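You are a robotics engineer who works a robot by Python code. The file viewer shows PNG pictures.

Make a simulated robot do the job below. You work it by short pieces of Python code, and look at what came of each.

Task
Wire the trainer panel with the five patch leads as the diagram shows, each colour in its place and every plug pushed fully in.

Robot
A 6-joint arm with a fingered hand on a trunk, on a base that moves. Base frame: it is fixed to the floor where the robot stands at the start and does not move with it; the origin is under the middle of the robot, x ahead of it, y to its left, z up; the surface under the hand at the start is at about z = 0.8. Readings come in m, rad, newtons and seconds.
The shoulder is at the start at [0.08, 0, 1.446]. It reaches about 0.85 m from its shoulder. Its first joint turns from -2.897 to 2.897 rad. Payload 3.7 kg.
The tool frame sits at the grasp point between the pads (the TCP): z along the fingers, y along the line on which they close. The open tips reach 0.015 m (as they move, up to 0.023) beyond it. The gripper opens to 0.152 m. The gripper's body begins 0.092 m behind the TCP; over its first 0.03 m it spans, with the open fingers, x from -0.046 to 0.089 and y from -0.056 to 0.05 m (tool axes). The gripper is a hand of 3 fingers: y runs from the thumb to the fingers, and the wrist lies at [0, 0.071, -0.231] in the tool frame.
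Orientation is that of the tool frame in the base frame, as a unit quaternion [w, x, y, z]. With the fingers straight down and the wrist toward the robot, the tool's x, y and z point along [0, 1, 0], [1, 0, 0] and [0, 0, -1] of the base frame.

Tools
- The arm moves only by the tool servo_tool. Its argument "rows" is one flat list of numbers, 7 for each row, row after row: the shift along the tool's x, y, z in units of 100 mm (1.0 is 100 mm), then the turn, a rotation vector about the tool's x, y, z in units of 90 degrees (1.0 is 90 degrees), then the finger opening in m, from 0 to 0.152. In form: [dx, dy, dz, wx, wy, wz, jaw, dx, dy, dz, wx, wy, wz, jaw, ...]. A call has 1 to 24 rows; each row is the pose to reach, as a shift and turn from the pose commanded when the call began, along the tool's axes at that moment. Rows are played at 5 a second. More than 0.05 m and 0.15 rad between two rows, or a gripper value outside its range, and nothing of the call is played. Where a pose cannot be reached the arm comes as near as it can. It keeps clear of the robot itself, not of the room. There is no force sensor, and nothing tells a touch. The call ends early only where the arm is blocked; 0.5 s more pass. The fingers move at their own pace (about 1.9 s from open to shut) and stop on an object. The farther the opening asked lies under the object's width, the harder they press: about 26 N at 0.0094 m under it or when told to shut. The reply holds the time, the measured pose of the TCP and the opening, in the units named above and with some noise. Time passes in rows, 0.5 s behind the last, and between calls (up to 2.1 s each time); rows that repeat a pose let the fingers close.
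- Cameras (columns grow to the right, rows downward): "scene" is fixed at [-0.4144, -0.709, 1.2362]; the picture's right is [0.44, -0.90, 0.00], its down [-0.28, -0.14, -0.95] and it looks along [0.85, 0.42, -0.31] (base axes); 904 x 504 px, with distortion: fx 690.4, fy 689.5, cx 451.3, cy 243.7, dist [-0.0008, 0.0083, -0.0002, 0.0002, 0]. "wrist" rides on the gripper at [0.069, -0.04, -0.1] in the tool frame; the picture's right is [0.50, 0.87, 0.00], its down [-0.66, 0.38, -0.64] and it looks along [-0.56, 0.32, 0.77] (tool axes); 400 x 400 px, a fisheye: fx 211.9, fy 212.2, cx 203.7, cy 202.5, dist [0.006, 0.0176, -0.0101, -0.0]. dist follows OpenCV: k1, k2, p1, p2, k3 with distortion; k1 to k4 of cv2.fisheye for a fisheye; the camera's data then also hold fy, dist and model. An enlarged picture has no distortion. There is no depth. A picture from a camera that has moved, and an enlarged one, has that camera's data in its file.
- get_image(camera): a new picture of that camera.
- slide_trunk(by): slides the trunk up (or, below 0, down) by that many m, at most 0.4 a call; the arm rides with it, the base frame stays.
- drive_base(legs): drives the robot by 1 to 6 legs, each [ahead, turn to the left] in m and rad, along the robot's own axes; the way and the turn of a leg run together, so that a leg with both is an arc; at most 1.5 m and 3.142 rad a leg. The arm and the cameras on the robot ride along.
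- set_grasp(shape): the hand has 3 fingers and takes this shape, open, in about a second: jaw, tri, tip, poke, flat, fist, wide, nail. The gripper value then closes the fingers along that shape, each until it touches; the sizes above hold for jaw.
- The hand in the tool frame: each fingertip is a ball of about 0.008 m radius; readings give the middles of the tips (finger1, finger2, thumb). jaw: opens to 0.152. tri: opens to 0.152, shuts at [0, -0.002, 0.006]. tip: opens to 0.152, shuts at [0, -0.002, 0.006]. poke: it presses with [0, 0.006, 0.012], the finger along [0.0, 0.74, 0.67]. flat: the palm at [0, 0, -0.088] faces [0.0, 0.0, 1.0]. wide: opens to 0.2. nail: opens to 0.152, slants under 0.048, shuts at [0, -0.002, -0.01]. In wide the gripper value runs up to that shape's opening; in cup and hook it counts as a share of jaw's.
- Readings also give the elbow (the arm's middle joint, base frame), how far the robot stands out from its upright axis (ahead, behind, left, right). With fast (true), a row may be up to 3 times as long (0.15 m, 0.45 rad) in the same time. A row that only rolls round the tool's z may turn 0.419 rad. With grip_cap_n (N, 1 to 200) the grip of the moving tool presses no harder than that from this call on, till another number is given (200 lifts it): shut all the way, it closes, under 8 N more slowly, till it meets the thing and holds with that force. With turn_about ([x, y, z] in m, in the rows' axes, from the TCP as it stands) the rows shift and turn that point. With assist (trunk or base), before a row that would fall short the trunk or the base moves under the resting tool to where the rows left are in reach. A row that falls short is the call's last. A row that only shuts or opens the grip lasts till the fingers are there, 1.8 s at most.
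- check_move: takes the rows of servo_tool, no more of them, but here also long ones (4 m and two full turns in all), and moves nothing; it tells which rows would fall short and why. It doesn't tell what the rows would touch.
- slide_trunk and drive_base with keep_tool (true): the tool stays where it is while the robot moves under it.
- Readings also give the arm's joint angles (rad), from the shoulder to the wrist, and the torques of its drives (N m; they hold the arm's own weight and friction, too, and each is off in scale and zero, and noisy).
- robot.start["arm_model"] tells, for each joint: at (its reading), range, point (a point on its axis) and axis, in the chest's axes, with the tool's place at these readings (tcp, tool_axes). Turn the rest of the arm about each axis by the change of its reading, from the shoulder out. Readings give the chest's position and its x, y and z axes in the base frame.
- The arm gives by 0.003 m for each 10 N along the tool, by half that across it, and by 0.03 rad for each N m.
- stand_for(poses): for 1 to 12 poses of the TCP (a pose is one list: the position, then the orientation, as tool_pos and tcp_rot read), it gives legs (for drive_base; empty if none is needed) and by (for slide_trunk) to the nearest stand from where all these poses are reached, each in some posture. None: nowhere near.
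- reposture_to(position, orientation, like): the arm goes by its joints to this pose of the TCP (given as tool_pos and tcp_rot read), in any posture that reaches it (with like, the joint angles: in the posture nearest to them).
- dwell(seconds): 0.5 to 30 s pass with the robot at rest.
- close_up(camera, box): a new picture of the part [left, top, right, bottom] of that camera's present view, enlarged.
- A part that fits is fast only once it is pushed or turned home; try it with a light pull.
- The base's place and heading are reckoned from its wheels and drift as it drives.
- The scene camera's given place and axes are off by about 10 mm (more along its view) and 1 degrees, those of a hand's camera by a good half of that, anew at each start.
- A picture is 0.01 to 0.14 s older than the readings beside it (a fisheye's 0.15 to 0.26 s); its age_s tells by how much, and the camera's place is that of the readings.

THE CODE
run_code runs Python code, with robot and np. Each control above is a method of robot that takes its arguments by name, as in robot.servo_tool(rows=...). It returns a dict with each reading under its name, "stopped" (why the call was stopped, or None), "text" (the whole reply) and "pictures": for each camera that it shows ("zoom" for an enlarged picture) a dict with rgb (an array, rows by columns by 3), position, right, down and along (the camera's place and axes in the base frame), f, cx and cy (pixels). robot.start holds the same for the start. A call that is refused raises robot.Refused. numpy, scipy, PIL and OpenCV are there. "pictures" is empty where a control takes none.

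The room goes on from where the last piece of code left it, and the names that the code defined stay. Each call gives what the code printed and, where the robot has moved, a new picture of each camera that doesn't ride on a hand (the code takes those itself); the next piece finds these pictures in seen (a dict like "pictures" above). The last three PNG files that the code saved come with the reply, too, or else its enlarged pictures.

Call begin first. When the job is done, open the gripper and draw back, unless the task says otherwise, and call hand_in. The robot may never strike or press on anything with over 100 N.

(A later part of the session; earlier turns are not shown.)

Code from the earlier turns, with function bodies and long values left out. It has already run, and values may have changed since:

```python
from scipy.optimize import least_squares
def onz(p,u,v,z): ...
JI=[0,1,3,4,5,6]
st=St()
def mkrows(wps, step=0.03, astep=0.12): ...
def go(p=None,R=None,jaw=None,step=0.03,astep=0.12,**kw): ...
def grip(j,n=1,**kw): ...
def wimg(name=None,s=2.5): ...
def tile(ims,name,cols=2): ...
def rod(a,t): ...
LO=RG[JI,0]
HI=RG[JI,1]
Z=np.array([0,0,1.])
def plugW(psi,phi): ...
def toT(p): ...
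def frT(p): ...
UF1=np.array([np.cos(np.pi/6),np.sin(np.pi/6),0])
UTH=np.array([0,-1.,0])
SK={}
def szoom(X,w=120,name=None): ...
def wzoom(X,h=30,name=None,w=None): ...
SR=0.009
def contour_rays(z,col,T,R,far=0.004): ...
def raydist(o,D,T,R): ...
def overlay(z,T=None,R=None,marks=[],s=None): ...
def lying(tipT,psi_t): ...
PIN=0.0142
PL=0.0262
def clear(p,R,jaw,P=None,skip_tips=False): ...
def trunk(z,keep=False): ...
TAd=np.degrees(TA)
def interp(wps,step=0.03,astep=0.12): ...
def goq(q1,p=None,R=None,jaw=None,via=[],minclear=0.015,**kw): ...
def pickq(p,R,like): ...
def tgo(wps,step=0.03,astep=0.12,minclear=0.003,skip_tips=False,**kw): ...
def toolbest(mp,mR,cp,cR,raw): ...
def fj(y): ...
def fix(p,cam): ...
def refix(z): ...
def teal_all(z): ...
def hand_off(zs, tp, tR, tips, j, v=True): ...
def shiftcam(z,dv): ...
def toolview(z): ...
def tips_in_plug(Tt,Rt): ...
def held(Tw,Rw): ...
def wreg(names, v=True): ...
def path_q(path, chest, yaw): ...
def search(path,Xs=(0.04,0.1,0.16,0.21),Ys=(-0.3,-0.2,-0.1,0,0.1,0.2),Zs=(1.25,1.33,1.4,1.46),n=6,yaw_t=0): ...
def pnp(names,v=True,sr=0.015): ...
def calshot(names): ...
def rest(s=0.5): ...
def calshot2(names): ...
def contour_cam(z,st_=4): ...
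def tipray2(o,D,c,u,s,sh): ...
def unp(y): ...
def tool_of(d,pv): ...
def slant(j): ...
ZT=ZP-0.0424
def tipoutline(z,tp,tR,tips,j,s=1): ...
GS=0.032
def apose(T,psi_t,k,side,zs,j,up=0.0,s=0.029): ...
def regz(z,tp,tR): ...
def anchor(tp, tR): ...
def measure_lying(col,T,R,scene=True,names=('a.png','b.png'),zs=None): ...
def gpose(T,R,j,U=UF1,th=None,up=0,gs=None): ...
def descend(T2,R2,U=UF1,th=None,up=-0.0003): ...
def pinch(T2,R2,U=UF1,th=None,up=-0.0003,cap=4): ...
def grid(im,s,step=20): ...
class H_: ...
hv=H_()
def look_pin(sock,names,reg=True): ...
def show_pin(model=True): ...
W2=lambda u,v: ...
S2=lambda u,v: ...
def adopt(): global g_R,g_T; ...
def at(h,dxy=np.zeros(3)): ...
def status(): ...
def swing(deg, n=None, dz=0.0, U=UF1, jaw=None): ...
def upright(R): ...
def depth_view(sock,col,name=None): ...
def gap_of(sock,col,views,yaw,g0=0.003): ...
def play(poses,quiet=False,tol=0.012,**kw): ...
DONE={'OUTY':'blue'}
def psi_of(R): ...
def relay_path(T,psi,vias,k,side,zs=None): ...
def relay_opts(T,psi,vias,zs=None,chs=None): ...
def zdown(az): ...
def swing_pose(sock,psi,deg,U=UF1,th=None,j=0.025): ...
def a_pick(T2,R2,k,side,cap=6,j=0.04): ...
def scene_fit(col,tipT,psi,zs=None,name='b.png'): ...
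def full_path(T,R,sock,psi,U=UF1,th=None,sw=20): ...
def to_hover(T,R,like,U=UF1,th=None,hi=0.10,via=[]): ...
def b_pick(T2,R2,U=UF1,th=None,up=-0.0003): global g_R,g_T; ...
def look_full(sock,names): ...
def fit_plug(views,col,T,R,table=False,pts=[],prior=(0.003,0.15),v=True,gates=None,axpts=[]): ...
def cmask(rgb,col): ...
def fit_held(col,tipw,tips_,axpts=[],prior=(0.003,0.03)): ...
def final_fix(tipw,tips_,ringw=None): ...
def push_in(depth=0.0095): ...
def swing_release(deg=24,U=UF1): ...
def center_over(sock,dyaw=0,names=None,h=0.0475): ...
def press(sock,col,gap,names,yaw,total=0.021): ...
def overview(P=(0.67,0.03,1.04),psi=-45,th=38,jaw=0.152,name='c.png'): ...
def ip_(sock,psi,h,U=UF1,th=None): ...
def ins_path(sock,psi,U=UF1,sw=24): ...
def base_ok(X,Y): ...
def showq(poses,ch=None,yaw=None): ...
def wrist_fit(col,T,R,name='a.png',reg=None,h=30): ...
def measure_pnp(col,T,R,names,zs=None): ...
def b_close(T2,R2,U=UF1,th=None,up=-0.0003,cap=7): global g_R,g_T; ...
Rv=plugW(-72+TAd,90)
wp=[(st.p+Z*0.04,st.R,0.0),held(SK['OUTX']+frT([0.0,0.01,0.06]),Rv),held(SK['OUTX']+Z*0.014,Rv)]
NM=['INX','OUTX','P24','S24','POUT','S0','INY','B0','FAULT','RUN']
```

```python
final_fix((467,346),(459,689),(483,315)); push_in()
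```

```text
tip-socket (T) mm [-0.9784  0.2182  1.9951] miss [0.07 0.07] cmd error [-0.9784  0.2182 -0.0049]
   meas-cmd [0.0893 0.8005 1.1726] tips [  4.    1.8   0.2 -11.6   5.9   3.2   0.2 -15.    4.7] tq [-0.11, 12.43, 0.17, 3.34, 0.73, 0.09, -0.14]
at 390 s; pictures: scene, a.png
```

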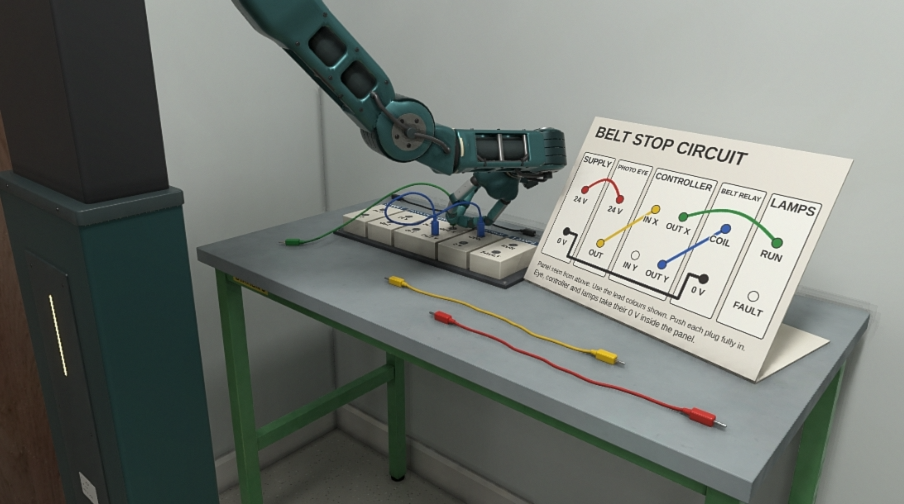

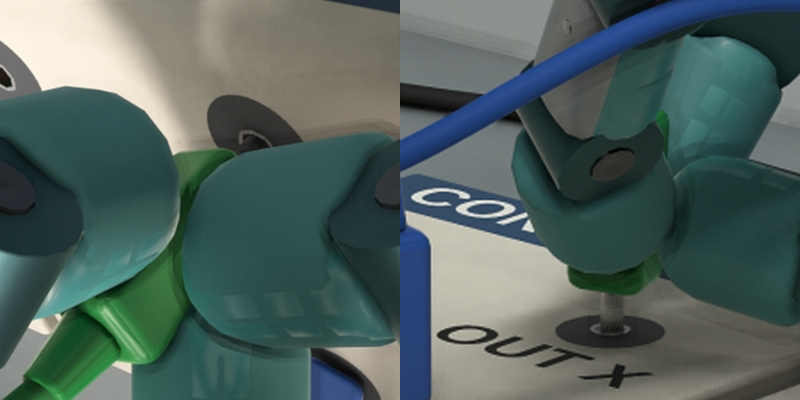

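```python
for dy in (-30,0,30): showq([(SK['OUTX']+Z*0.0475,rod(Z,np.radians(dy))@upright(st.R),0.03)])
if swing_release(24):
    status(); zs=szoom(SK['OUTX']+Z*0.02,90,'a.png'); w=wimg('b.png',2)
```

```text
[0.724 0.016 0.889] [array([ 0.02,  0.3 ,  1.79,  0.22, -1.42,  2.85])]
   [0.724 0.016 0.889] [array([ 0.09,  0.36,  1.7 ,  0.54, -1.59,  2.35])]
   [0.724 0.016 0.889] [array([ 0.13,  0.45,  1.54,  0.73, -1.84,  1.91])]
trace: err 0.0000 marg 0.42 dq 0.08 clear (0.0049, 'panel', 0) qend [ 0.26  0.42  1.44  0.84 -1.57  2.26]
t 392.6 pos(T) [0.7281 0.0053 0.8699] err mm [ 0.977   1.8278 -0.0879] w 0.0156 q [ 0.26  0.42  1.45  0.85 -1.57  2.26]
   meas-cmd [ 0.9769  1.7278 -0.2879] tips [ 20.2  10.3   5.9 -20.4  12.    6.8  -0.1 -22.9   5.3] tq [0.33, 11.22, 0.29, 3.8, 1.04, 0.21, -0.08]
at 395 s; pictures: scene, a.png, b.png
```

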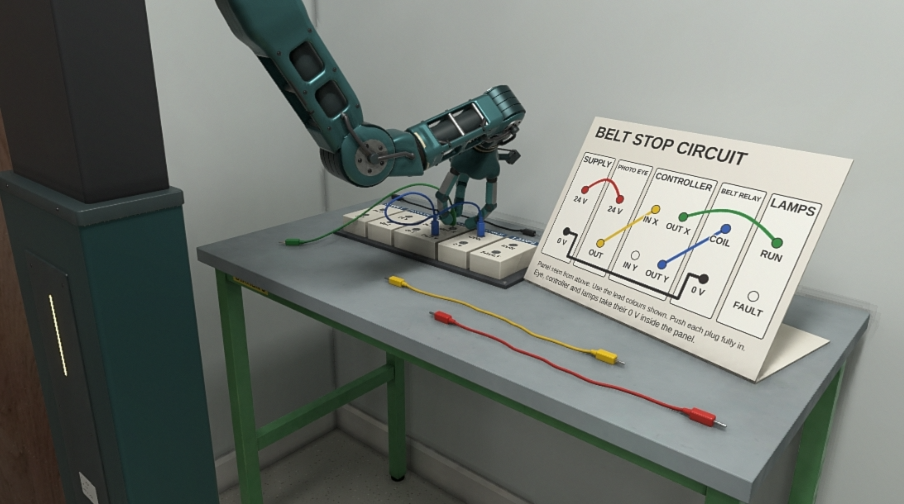

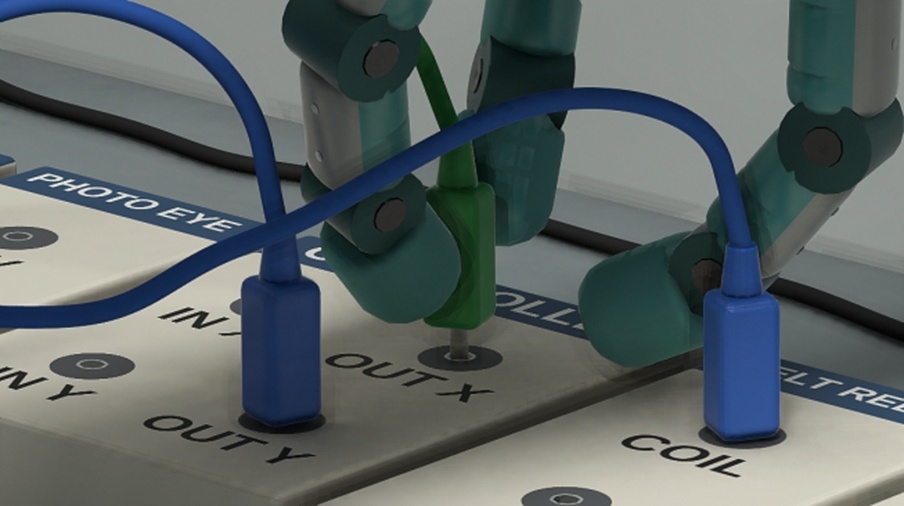

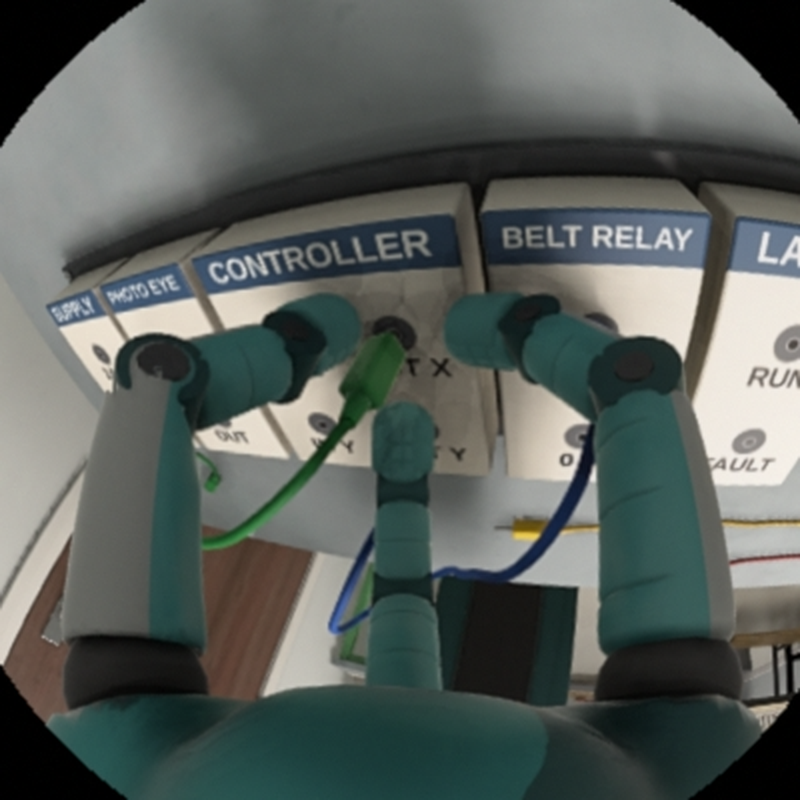

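```python
def prep_press(sock,col,yaw,dyaw=0,names=None):
    names=[n for n in (names or SK) if n!=sock and n not in DONE]
    ok=center_over(sock,dyaw,None)
    r_=pnp(names)
    if r_ is not None and np.linalg.norm(r_[0]-st.p)<0.006: anchor(*r_)
    zw=regz(wzoom(SK[sock]+Z*0.018,40),st.p,st.R); zs=szoom(SK[sock]+Z*0.025,70); T,R=gap_of(sock,col,[zw,zs],yaw,0.006)
    tile([overlay(zs,T,R)[:,226:678],overlay(zw,T,R,s=1)],'a.png',cols=2); wimg('b.png',2); return T[2]+PIN-SK[sock][2],names
print(DONE)
gap,nm=prep_press('OUTX','green',-72)
```

```text
{'OUTY': 'blue', 'COIL': 'blue'}
trace: err 0.0001 marg 0.42 dq 0.05 clear (0.009, 'panel', 0) qend [ 0.09  0.35  1.7   0.54 -1.59  2.35]
t 396.9 pos(T) [0.7237 0.0158 0.8883] err mm [-0.2679  0.2116 -1.0954] w 0.0295 q [ 0.11  0.35  1.7   0.56 -1.59  2.35]
pnp ['S24', 'INY', 'RUN', 'FAULT'] rot(T) deg [ 0.0786 -0.1623  0.0163] cam shift [-0.1075 -0.0963  0.3276] rms mrad 0.21 tcp true-cmd (T) [-0.4941 -0.4147 -0.5   ]
anchor shift(T) mm [-0.4941 -0.4147 -0.5   ] deg [ 0.451  -0.1932  0.0424]
   gap mm 7.11 off [-0.1759  0.0569] axis [-0.0177 -0.034  -0.9993]
at 397 s; pictures: scene, a.png, b.png
```

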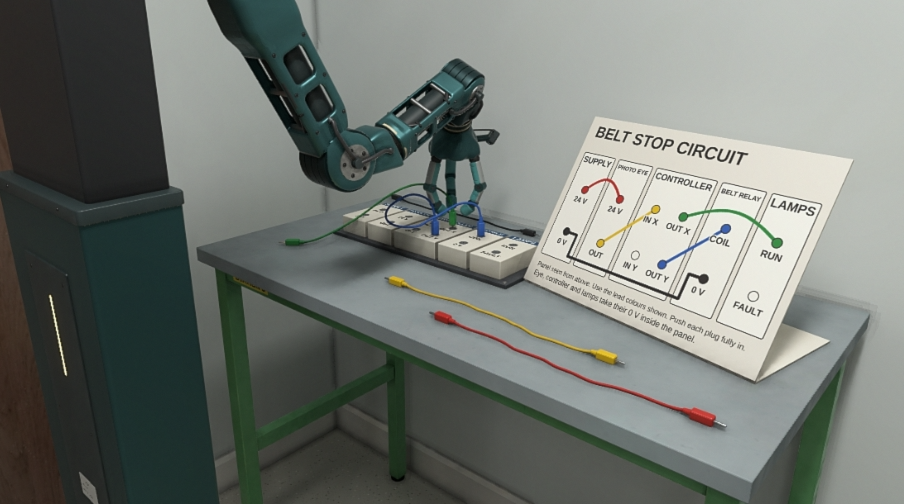

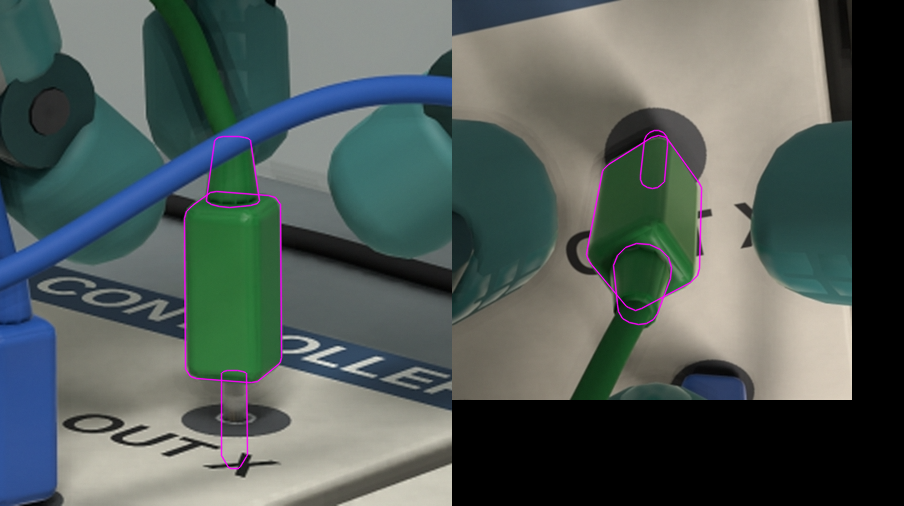

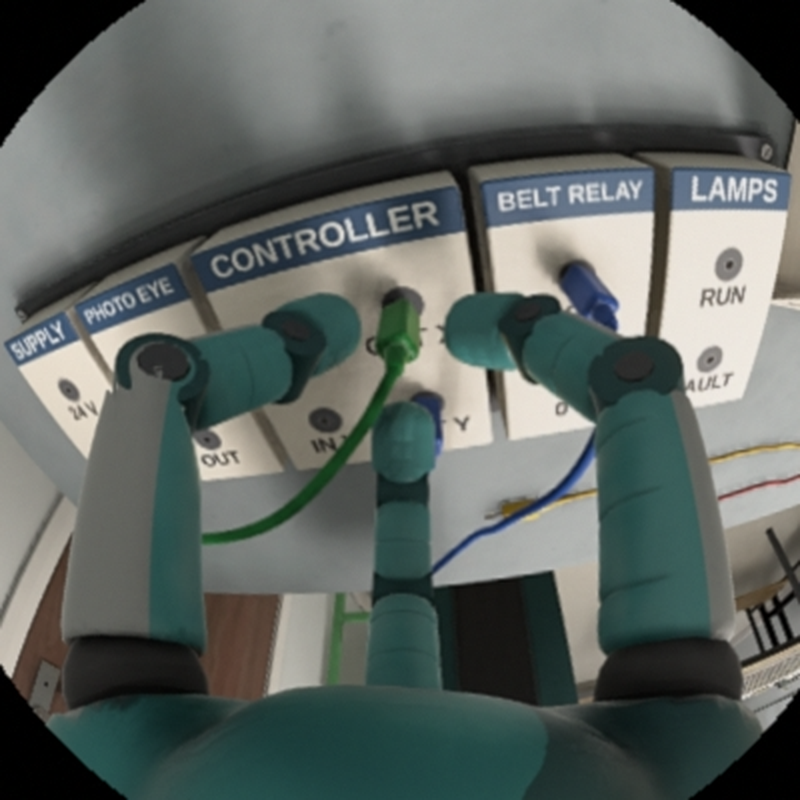

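```python
T,R=press('OUTX','green',gap,nm,-72)
```

```text
tips [ 7.7  4.   5.5 -9.1  5.3  7.  -0.1 -6.   6.1]
  cmd 12.1 moved 7.0 dtq [-0.5 -4.4 -2.4 -0.3 -0.3  0.1] side [2.8765 1.7321]
  cmd 17.1 moved 7.4 dtq [-0.9 -6.8 -4.1 -0.8 -0.4 -0.1] side [2.7973 2.0215]
  cmd 22.1 moved 7.8 dtq [-1.4 -9.6 -5.9 -1.5 -0.5 -0.1] side [2.7273 1.8986]
pnp ['S24', 'INY', 'RUN', 'FAULT'] rot(T) deg [-0.067  -0.2493  0.1278] cam shift [0.0829 0.4609 0.413 ] rms mrad 0.21 tcp true-cmd (T) [ 0.3562  1.7752 -0.0335]
   gap mm 0.84 off [-0.1084 -0.1607] axis [ 0.0137 -0.0022 -0.9999]
at 408 s; pictures: scene, a.png
```

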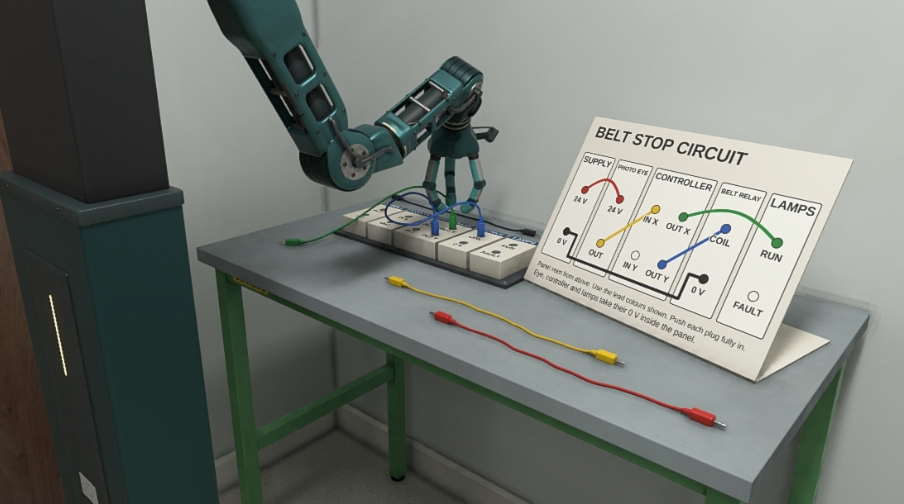

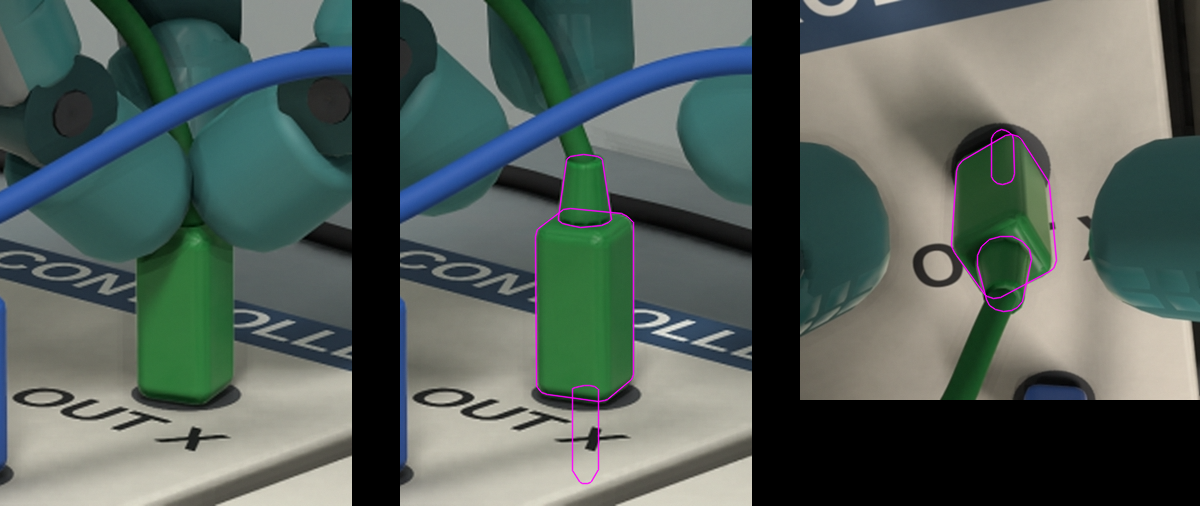

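```python
DONE['OUTX']='green'
def withdraw():
    go(st.p+Z*0.03,jaw=0.05,step=0.008,quiet=True); go(st.p+Z*0.09,step=0.02); rest()
withdraw()
for s_,c_,y_ in (('OUTY','blue',-80),('COIL','blue',-80),('OUTX','green',-72)): gap_of(s_,c_,[szoom(SK[s_]+Z*0.02,70)],y_,0.001)
w=wimg('a.png',2.5)
z=szoom(frT([0.55,0.15,0.85]),260,'b.png')
```

```text
t 410.8 pos(T) [0.7237 0.0183 1.0118] err mm [ 0.4359  2.6105 -0.5094] w 0.0492 q [ 0.1   0.54  1.92  0.59 -1.93  2.57]
   gap mm 3.11 off [-8.432  -8.0358] axis [-0.2914 -0.2839 -0.9135]
   gap mm 2.72 off [-8.9699 -7.3501] axis [-0.18   -0.1728 -0.9684]
   gap mm 1.24 off [-1.1926 -1.2095] axis [ 0.0086 -0.0089 -0.9999]
at 411 s; pictures: scene, a.png, b.png
```

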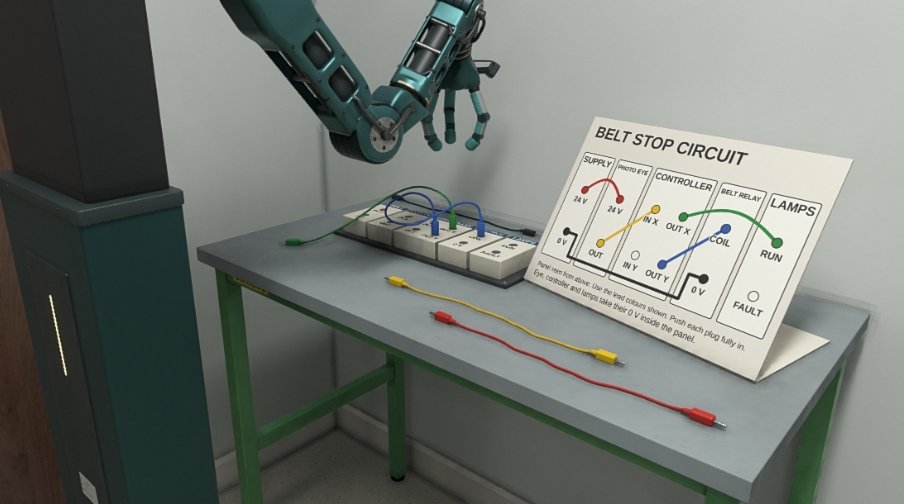

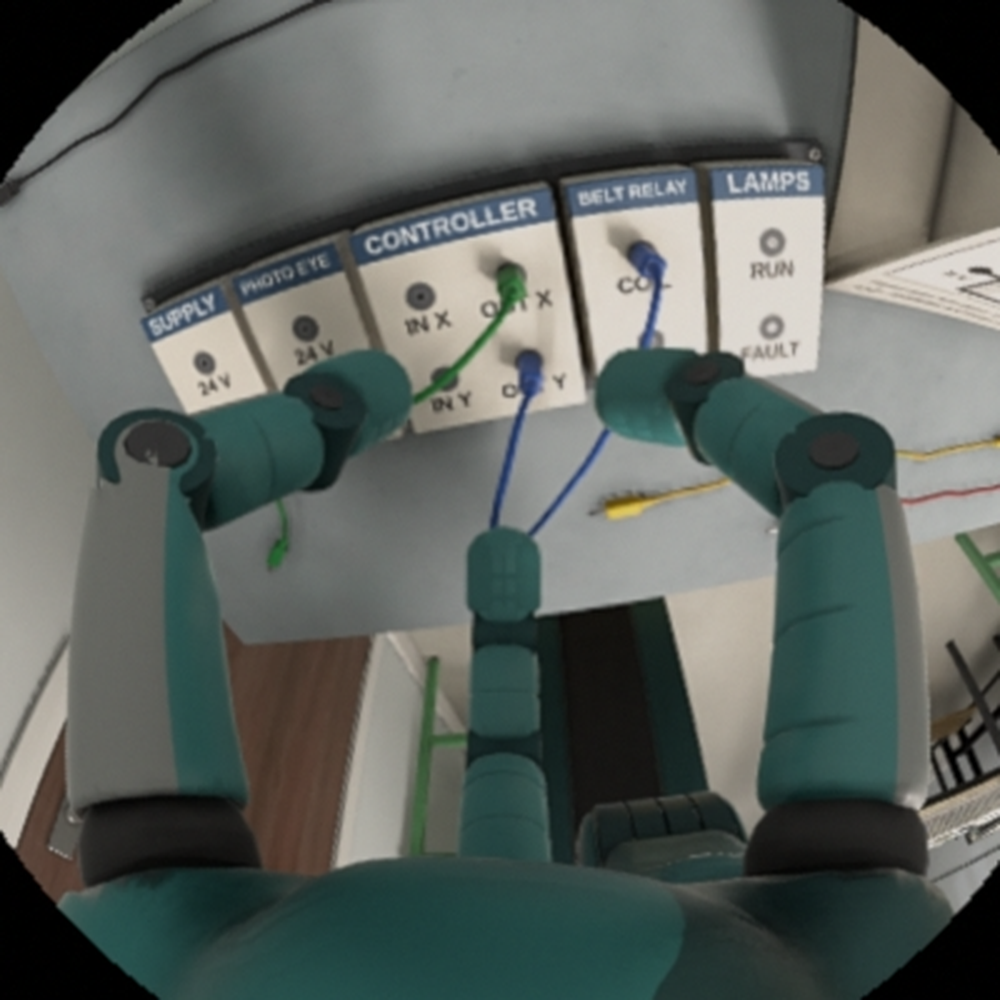

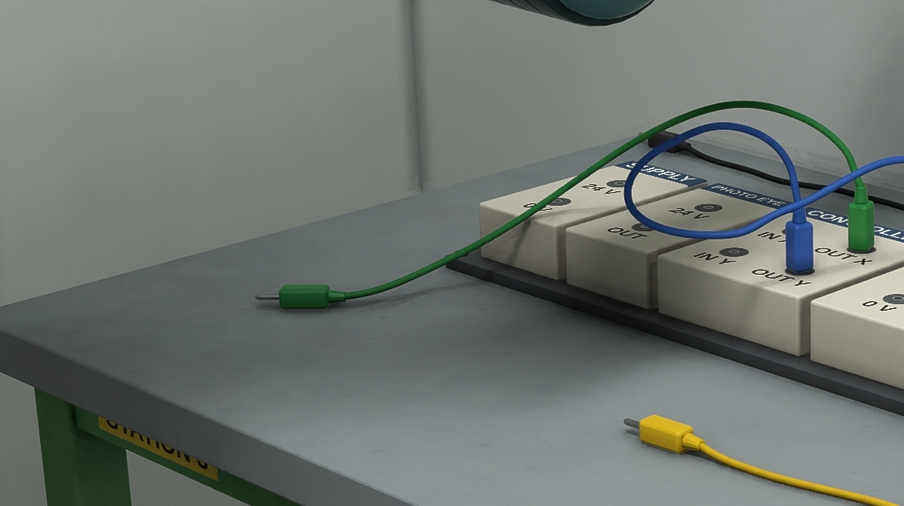

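```python
def gap1(sock,col,views,yaw,v=True):
    CR=[contour_rays(z,col,None,None) for z in views]; x=np.array([0.001,0.0,0,0])
    pose=lambda x:(SK[sock]+Z*(x[0]-PIN)+np.r_[x[2:],0],plugW(yaw+TAd+np.degrees(x[1]),90))
    for far,fs in ((0.002,0.0004),(0.001,0.0002),(0.0005,0.00015)):
        T,R=pose(x); use=[]
        for z,cr in zip(views,CR):
            if cr is None: continue
            c,o,D=cr; s,px=raydist(o,D,T,R); k=(np.abs(s)<far)&(px>-(PIN+PL+SR*0.8)); use.append((o,D[k],0.5*np.linalg.norm(T-o)/z['f']))
        f=lambda x:np.concatenate([raydist(o,D,*pose(x))[0]+e for o,D,e in use if len(D)]+[x[2:]*5,[x[1]*0.0005]])
        r=least_squares(f,x,loss='soft_l1',f_scale=fs,x_scale=[0.001,0.05,0.001,0.001]); x=r.x
    if v: print(sock,col,'gap %.2f yaw %.0f'%(x[0]*1000,yaw+np.degrees(x[1])),'off',x[2:]*1000,'n',[len(u[1]) for u in use],'rms %.2f'%(1000*np.sqrt(np.mean(r.fun**2))))
    return pose(x)
ims=[]
for s_,c_,y_ in (('OUTY','blue',-80),('COIL','blue',-80),('OUTX','green',-72)):
    z_=szoom(SK[s_]+Z*0.02,70); T_,R_=gap1(s_,c_,[z_],y_); ims.append(overlay(z_,T_,R_)[:,276:628])
tile(ims,'a.png',cols=3)
tip=toT(onz(z,256,297,ZT+0.006)); bk=toT(onz(z,330,296,ZT+0.006)); ps=np.degrees(np.arctan2(*(tip-bk)[[1,0]])); print(tip,bk,ps)
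Tg,Rg=scene_fit('green',tip,ps)
```

```text
OUTY blue gap 0.59 yaw -70 off [-0.0165  0.0829] n [54] rms 0.19
COIL blue gap 0.41 yaw -67 off [-0.015  0.554] n [115] rms 0.34
OUTX green gap 0.65 yaw -68 off [-0.0175  0.2469] n [178] rms 0.16
[0.5158 0.2809 0.8055] [0.5446 0.2521 0.8055] 134.9646846394564
fit n [135] rms mm 0.39 tip(T) [0.5167 0.2826 0.8055] psi_t 131.8 a(T) [-0.6661  0.7458  0.    ]
at 411 s; pictures: a.png, b.png
```

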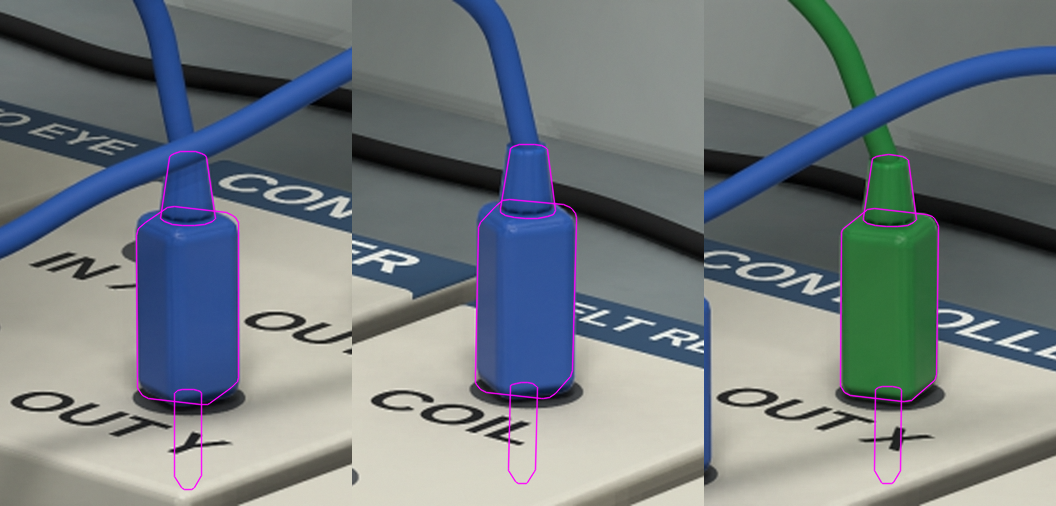

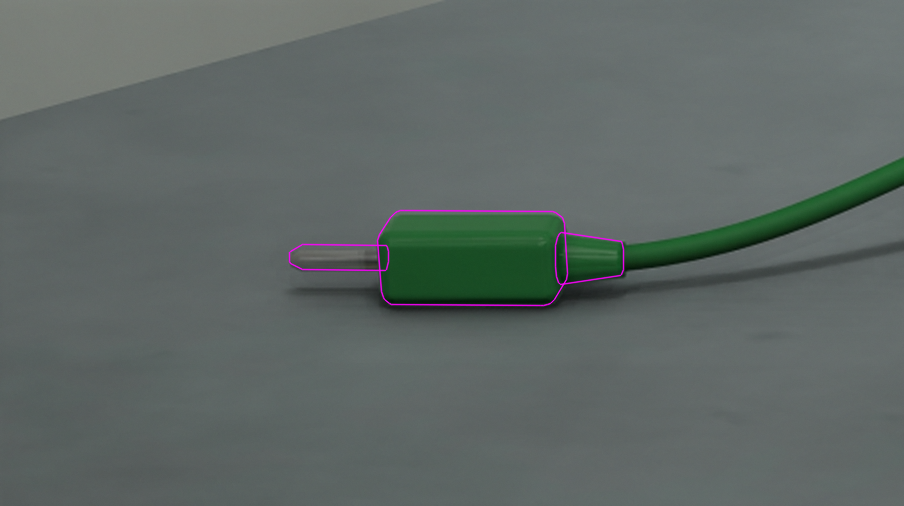

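```python
for tip,ps in (((0.86,0.27),45),((0.86,0.25),35)):
    T_,R_=lying(tip,ps); print(tip,ps,clear(*gpose(T_,R_,0.03),skip_tips=True),clear(*gpose(T_,R_,0.03,up=0.02,gs=GS+0.035)))
    g=gpose(T_,R_,0.03)
    for psi in (-130,-138,-145):
        pth=interp([gpose(T_,R_,0.03,up=0.02,gs=GS+0.035),g,(g[0]+Z*0.10,g[1],0),gpose(frT([0.83,0.05,0.95]),plugW(-40+TAd,20),0),gpose(frT([0.76,-0.08,0.93]),plugW(-110+TAd,60),0),ip_('RUN',psi,0.04),ip_('RUN',psi,-0.008),swing_pose('RUN',psi,24)],0.06,0.2)
        print(' psi',psi,min(clear(*p) for p in pth[-8:]),clear(*ip_('RUN',psi,-0.008),skip_tips=True)); search(pth,Xs=(0.12,0.17,0.215),Ys=(0.0,0.05,0.1,0.15,0.2),Zs=(1.33,1.4,1.47),n=3)
```

```text
(0.86, 0.27) 45 (-0.0085, 'panel', 15) (-0.0093, 'panel', 14)
 psi -130 (0.0011, 'panel', 0) (0.0106, 'diagram', 15)
0.17 0.215 0.05 1.33 0.32 [-0.04  0.48  1.11  0.76 -1.66  0.06] [ 0.59  0.28  1.7   0.47 -1.28  2.83]
0.14 0.215 0.1 1.33 0.29 [ 0.07  0.48  1.1   0.75 -1.74 -0.02] [ 0.7   0.37  1.56  0.54 -1.28  2.72]
0.06 0.215 0.0 1.33 0.36 [-0.15  0.49  1.08  0.76 -1.58  0.13] [ 0.48  0.21  1.8   0.39 -1.27  2.95]
 psi -138 (0.0011, 'panel', 0) (0.0151, 'diagram', 15)
0.13 0.215 0.1 1.33 0.29 [ 0.07  0.48  1.1   0.75 -1.74 -0.02] [ 0.67  0.33  1.63  0.44 -1.23  2.87]
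 psi -145 (0.0011, 'panel', 0) (0.0153, 'diagram', 14)
none
(0.86, 0.25) 35 (-0.0121, 'panel', 15) (-0.0133, 'panel', 13)
 psi -130 (0.0011, 'panel', 0) (0.0106, 'diagram', 15)
0.26 0.17 0.1 1.33 0.39 [ 0.06  0.52  1.03  0.76 -1.59  0.09] [ 0.63  0.48  1.38  0.52 -1.19  2.74]
0.23 0.17 0.15 1.33 0.4 [ 0.17  0.55  0.98  0.75 -1.65  0.  ] [ 0.72  0.58  1.2   0.58 -1.16  2.62]
0.2 0.215 0.1 1.33 0.25 [ 0.07  0.36  1.3   0.76 -1.67  0.16] [ 0.7   0.37  1.56  0.54 -1.28  2.72]
 psi -138 (0.0011, 'panel', 0) (0.0151, 'diagram', 15)
0.21 0.17 0.15 1.33 0.4 [ 0.17  0.55  0.98  0.75 -1.65  0.  ] [ 0.7   0.54  1.29  0.48 -1.12  2.79]
0.13 0.215 0.1 1.33 0.25 [ 0.07  0.36  1.3   0.76 -1.67  0.16] [ 0.67  0.33  1.63  0.44 -1.23  2.87]
0.1 0.17 0.1 1.33 0.39 [ 0.06  0.52  1.03  0.76 -1.59  0.09] [ 0.61  0.44  1.45  0.4  -1.15  2.9 ]
 psi -145 (0.0011, 'panel', 0) (0.0153, 'diagram', 14)
0.08 0.215 0.1 1.4 0.5 [ 0.07  0.41  0.95  0.77 -1.45 -0.05] [ 0.65  0.27  1.45  0.38 -0.96  2.92]
0.06 0.17 0.15 1.33 0.4 [ 0.17  0.55  0.98  0.75 -1.65  0.  ] [ 0.67  0.5   1.35  0.37 -1.08  2.94]
at 411 s; pictures: none, as the robot has not moved
```

```python
def carry_path(T_,R_,sock,psi,U,vias,h=0.04):
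    g=gpose(T_,R_,0.03,U)
    w=[gpose(T_,R_,0.03,U,up=0.02,gs=GS+0.035),g,(g[0]+Z*0.07,g[1],0)]
    w+=[gpose(frT(p),plugW(ps+TAd,ph),0,U) for p,ps,ph in vias]
    w+=[ip_(sock,psi,h,U),ip_(sock,psi,-0.008,U),swing_pose(sock,psi,24,U)]
    return interp(w,0.06,0.2)
import time; t0=time.time()
for U,un in ((UF1,'f1'),(UTH,'th')):
  for tip,ps in (((0.56,0.31),60),((0.555,0.31),72),((0.55,0.31),85),((0.54,0.30),100)):
    T_,R_=lying(tip,ps); print(un,tip,ps,clear(*gpose(T_,R_,0.03,U),skip_tips=True))
    for psi in (-130,):
        pth=carry_path(T_,R_,'RUN',psi,U,[((0.70,0.26,0.95),ps-30,10),((0.82,0.12,0.95),-10,20),((0.82,-0.03,0.95),-70,40),((0.76,-0.09,0.93),-110,65)])
        search(pth,Xs=(0.12,0.17,0.22),Ys=(-0.15,-0.1,-0.05,0.0,0.05,0.1),Zs=(1.22,1.28,1.33,1.4,1.47),n=2)
print(time.time()-t0, LO,HI)
```

```text
f1 (0.56, 0.31) 60 (0.0141, 'table', 8)
0.35 0.22 0.05 1.47 0.34 [-0.17 -0.2   1.44  0.73 -1.5  -0.26] [ 0.6   0.27  1.19  0.64 -0.83  2.51]
0.33 0.22 0.0 1.47 0.28 [-0.4  -0.16  1.41  0.78 -1.35 -0.1 ] [ 0.49  0.18  1.31  0.54 -0.8   2.67]
f1 (0.555, 0.31) 72 (0.0141, 'table', 8)
0.3 0.17 0.0 1.47 0.35 [-0.26  0.1   1.12  0.7  -1.56 -0.37] [ 0.43  0.33  1.09  0.53 -0.7   2.69]
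0.28 0.22 0.0 1.47 0.28 [-0.31 -0.05  1.3   0.71 -1.55 -0.31] [ 0.49  0.18  1.31  0.54 -0.8   2.67]
f1 (0.55, 0.31) 85 (0.0141, 'table', 8)
0.17 0.17 0.0 1.47 0.38 [-0.23  0.28  0.87  0.6  -1.64 -0.6 ] [ 0.43  0.33  1.09  0.53 -0.7   2.69]
0.15 0.22 -0.05 1.47 0.29 [-0.42  0.16  1.05  0.68 -1.58 -0.42] [ 0.35  0.11  1.4   0.42 -0.75  2.85]
f1 (0.54, 0.3) 100 (0.0141, 'table', 8)
none
th (0.56, 0.31) 60 (0.0141, 'table', 2)
none
th (0.555, 0.31) 72 (0.0141, 'table', 2)
none
th (0.55, 0.31) 85 (0.0141, 'table', 2)
none
th (0.54, 0.3) 100 (0.0141, 'table', 2)
none
69.05347847938538 [-2.8623 -1.1519  0.0349 -2.8623 -2.0071 -3.002 ] [2.8623 2.1642 2.5656 2.8623 0.9599 3.002 ]
at 411 s; pictures: none, as the robot has not moved
```

```python
trunk(1.47)
for tip,ps in (((0.555,0.315),78),((0.55,0.31),88),((0.55,0.31),95)):
    T_,R_=lying(tip,ps)
    for psi in (-130,-138):
        pth=carry_path(T_,R_,'RUN',psi,UF1,[((0.70,0.26,0.95),ps-30,10),((0.82,0.12,0.95),-10,20),((0.82,-0.03,0.95),-70,40),((0.76,-0.09,0.93),-110,65)])
        print(ps,psi,[(round(m,2),round(dq,2),np.round(Q[0],2),np.round(Q[-1],2)) for m,dq,Q in path_q(pth,st.chest,st.yaw) if m>0])
relay_opts(Tg,132,[(0.558,0.318,72,0.02),(0.558,0.318,72,0.0)]); print(st.q[JI])
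```

```text
base(T) [0.2018 0.0054 0.    ] yaw_t -0.0 chest z 1.4695 tcp(T) [0.7255 0.019  1.1455] stopped None
78 -130 [(np.float64(0.21), np.float64(0.3), array([-0.27,  0.09,  1.14,  0.67, -1.61, -0.43]), array([ 0.46,  0.24,  1.23,  0.54, -0.77,  2.68]))]
78 -138 [(np.float64(0.08), np.float64(0.32), array([-0.27,  0.09,  1.14,  0.67, -1.61, -0.43]), array([ 0.43,  0.2 ,  1.28,  0.37, -0.7 ,  2.92]))]
88 -130 [(np.float64(0.11), np.float64(0.3), array([-0.25,  0.21,  0.98,  0.58, -1.69, -0.6 ]), array([ 0.46,  0.24,  1.23,  0.54, -0.77,  2.68]))]
88 -138 [(np.float64(0.08), np.float64(0.32), array([-0.25,  0.21,  0.98,  0.58, -1.69, -0.6 ]), array([ 0.43,  0.2 ,  1.28,  0.37, -0.7 ,  2.92]))]
95 -130 [(np.float64(0.05), np.float64(0.43), array([-0.25,  0.32,  0.8 ,  0.52, -1.69, -0.73]), array([ 0.46,  0.24,  1.23,  0.54, -0.77,  2.68]))]
95 -138 [(np.float64(0.05), np.float64(0.43), array([-0.25,  0.32,  0.8 ,  0.52, -1.69, -0.73]), array([ 0.43,  0.2 ,  1.28,  0.37, -0.7 ,  2.92]))]
[0.2  0.   1.47] 0 -1 (0.033, 'table', 2) (0.1, array([-0.63,  0.31,  1.21,  0.59, -1.91,  1.03]), array([-0.67,  0.23,  1.09,  0.71, -1.09,  1.76]))
[ 0.098  0.539  1.913  0.586 -1.923  2.567]
at 414 s; pictures: scene
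```

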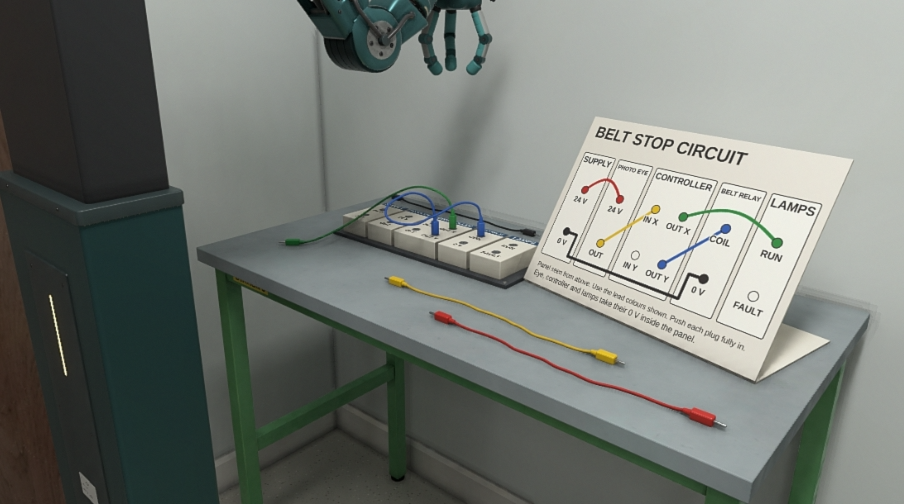

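```python
def a_hover(T,psi,k,side,like,zs=None,hi=0.12):
    zs=ZT if zs is None else zs
    p,Rh,j=apose(T,psi,k,side,zs,0.045,hi); q1=pickq(p,Rh,like)
    if q1 is None:
        p,Rh,j=apose(T,psi,k,side,zs,0.045,0.07); q1=pickq(p,Rh,like)
    if q1 is None: print('no ik'); return False
    return goq(q1,p,Rh,jaw=0.045) and tgo([apose(T,psi,k,side,zs,0.045,0.02)],step=0.015)
k,side=0,-1
if a_hover(Tg,132,k,side,[-0.63,0.31,1.21,0.59,-1.91,1.03]):
    T2,R2=measure_lying('green',Tg,Rg)
```

```text
trace: err 0.0000 marg 0.06 dq 0.09 clear (0.0598, 'panel', 0) qend [-0.63  0.31  1.25  0.59 -1.94  1.06]
t 417.5 pos(T) [0.5305 0.257  0.8851] err mm [-2.8315 -0.6485 -0.3954] w 0.0433 q [-0.63  0.29  1.27  0.6  -1.95  1.06]
trace: err 0.0000 marg 0.11 dq 0.08 clear (0.022, 'table', 0) qend [-0.63  0.35  0.98  0.56 -1.76  0.93]
t 418.8 pos(T) [0.5327 0.2582 0.8354] err mm [-0.4307 -0.1523 -0.0954] w 0.0433 q [-0.63  0.34  1.    0.56 -1.76  0.93]
fit n [134] rms mm 0.29 tip(T) [0.5163 0.2823 0.8055] psi_t 132.3 a(T) [-0.673   0.7396  0.    ]
hand off right/up mm [ 0.0099 -0.246 ] n 120 rms 0.37
hand true-minus-read (T) mm [ 0.302   0.4105 -0.4185] left over [-0.6168  0.4378  0.    ]
fit n [145] rms mm 0.23 tip(T) [0.5164 0.2813 0.8059] psi_t 132.8 a(T) [-0.679   0.7341  0.    ]
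axis z in command terms 0.8059
at 419 s; pictures: scene, b.png, a.png
```

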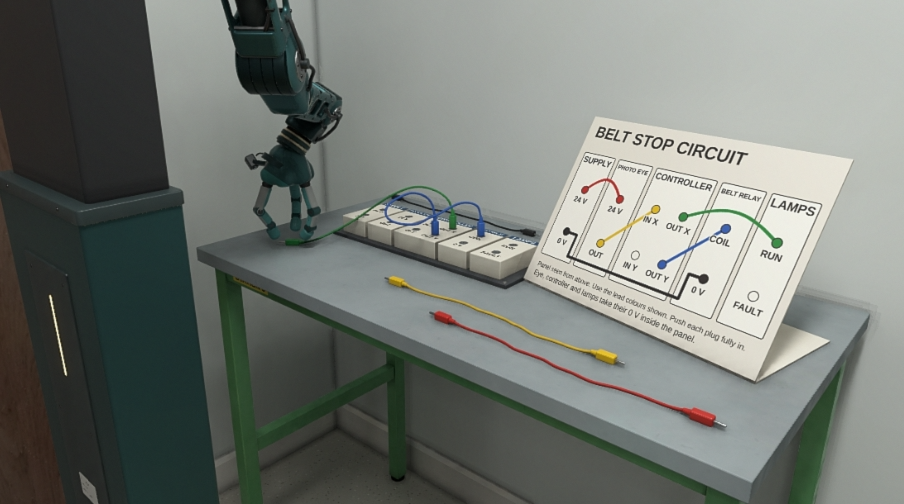

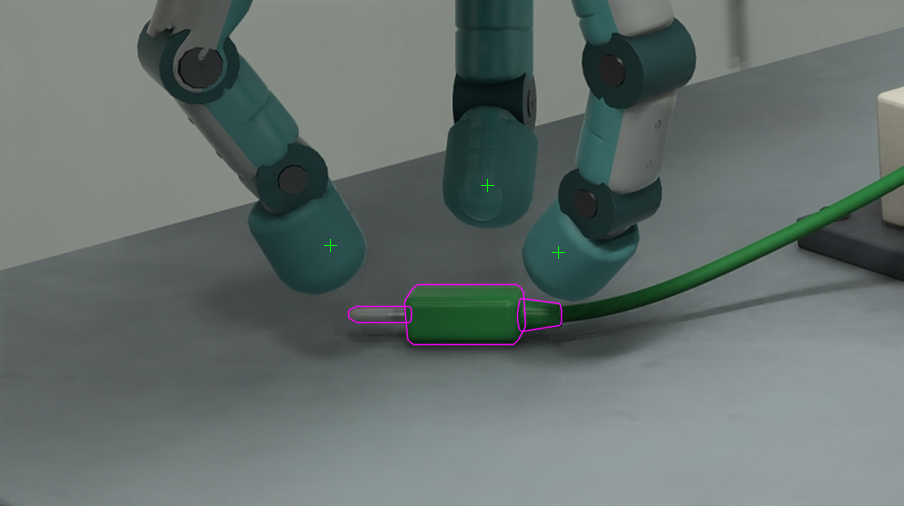

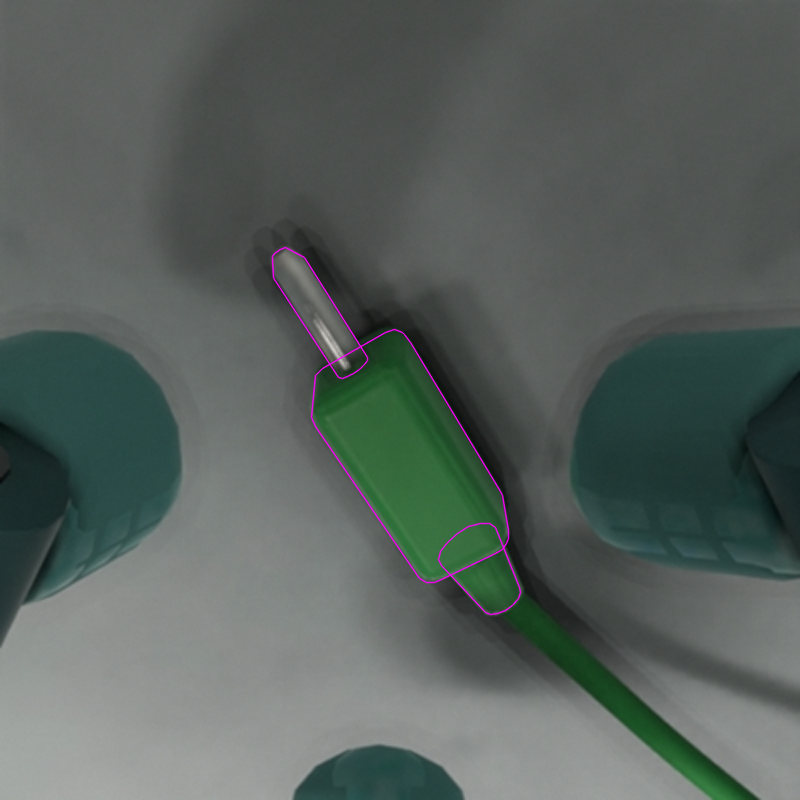

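```python
dzc=a_pick(T2,R2,k,side)
if st.r['width']>0.008:
    ok=tgo([apose(frT([0.556,0.316,0]),72,k,side,ZT+dzc,0.0,0.02),apose(frT([0.556,0.316,0]),72,k,side,ZT+dzc,0.0,0.001)],step=0.01,astep=0.08,skip_tips=True)
    if ok:
        rest(); z1=szoom(st.p,140); grip(0.035,2,quiet=True); go(st.p+Z*0.04,step=0.01); rest(); z2=szoom(frT([0.57,0.26,0.82]),140); tile([z1['rgb'],z2['rgb']],'a.png'); w=wimg('b.png',2)
```

```text
w 0.0159 [ 15.    9.2   6.1 -12.3   7.2   5.2  -0.3 -13.8   5.4]
w 0.0152 [ 15.    9.2   6.1 -13.    6.6   6.7  -0.3 -13.8   5.4]
trace: err 0.0000 marg 0.24 dq 0.07 clear (0.0344, 'table', 2) qend [-0.67  0.22  1.11  0.71 -1.09  1.77]
t 427.0 pos(T) [0.5421 0.2894 0.8168] err mm [-1.146   0.0954 -0.0593] w 0.0146 q [-0.66  0.22  1.12  0.71 -1.1   1.76]
t 430.2 pos(T) [0.542  0.2895 0.8569] err mm [-1.2459  0.1955  0.0407] w 0.0354 q [-0.66  0.17  1.33  0.67 -1.23  1.88]
at 431 s; pictures: scene, a.png, b.png
```

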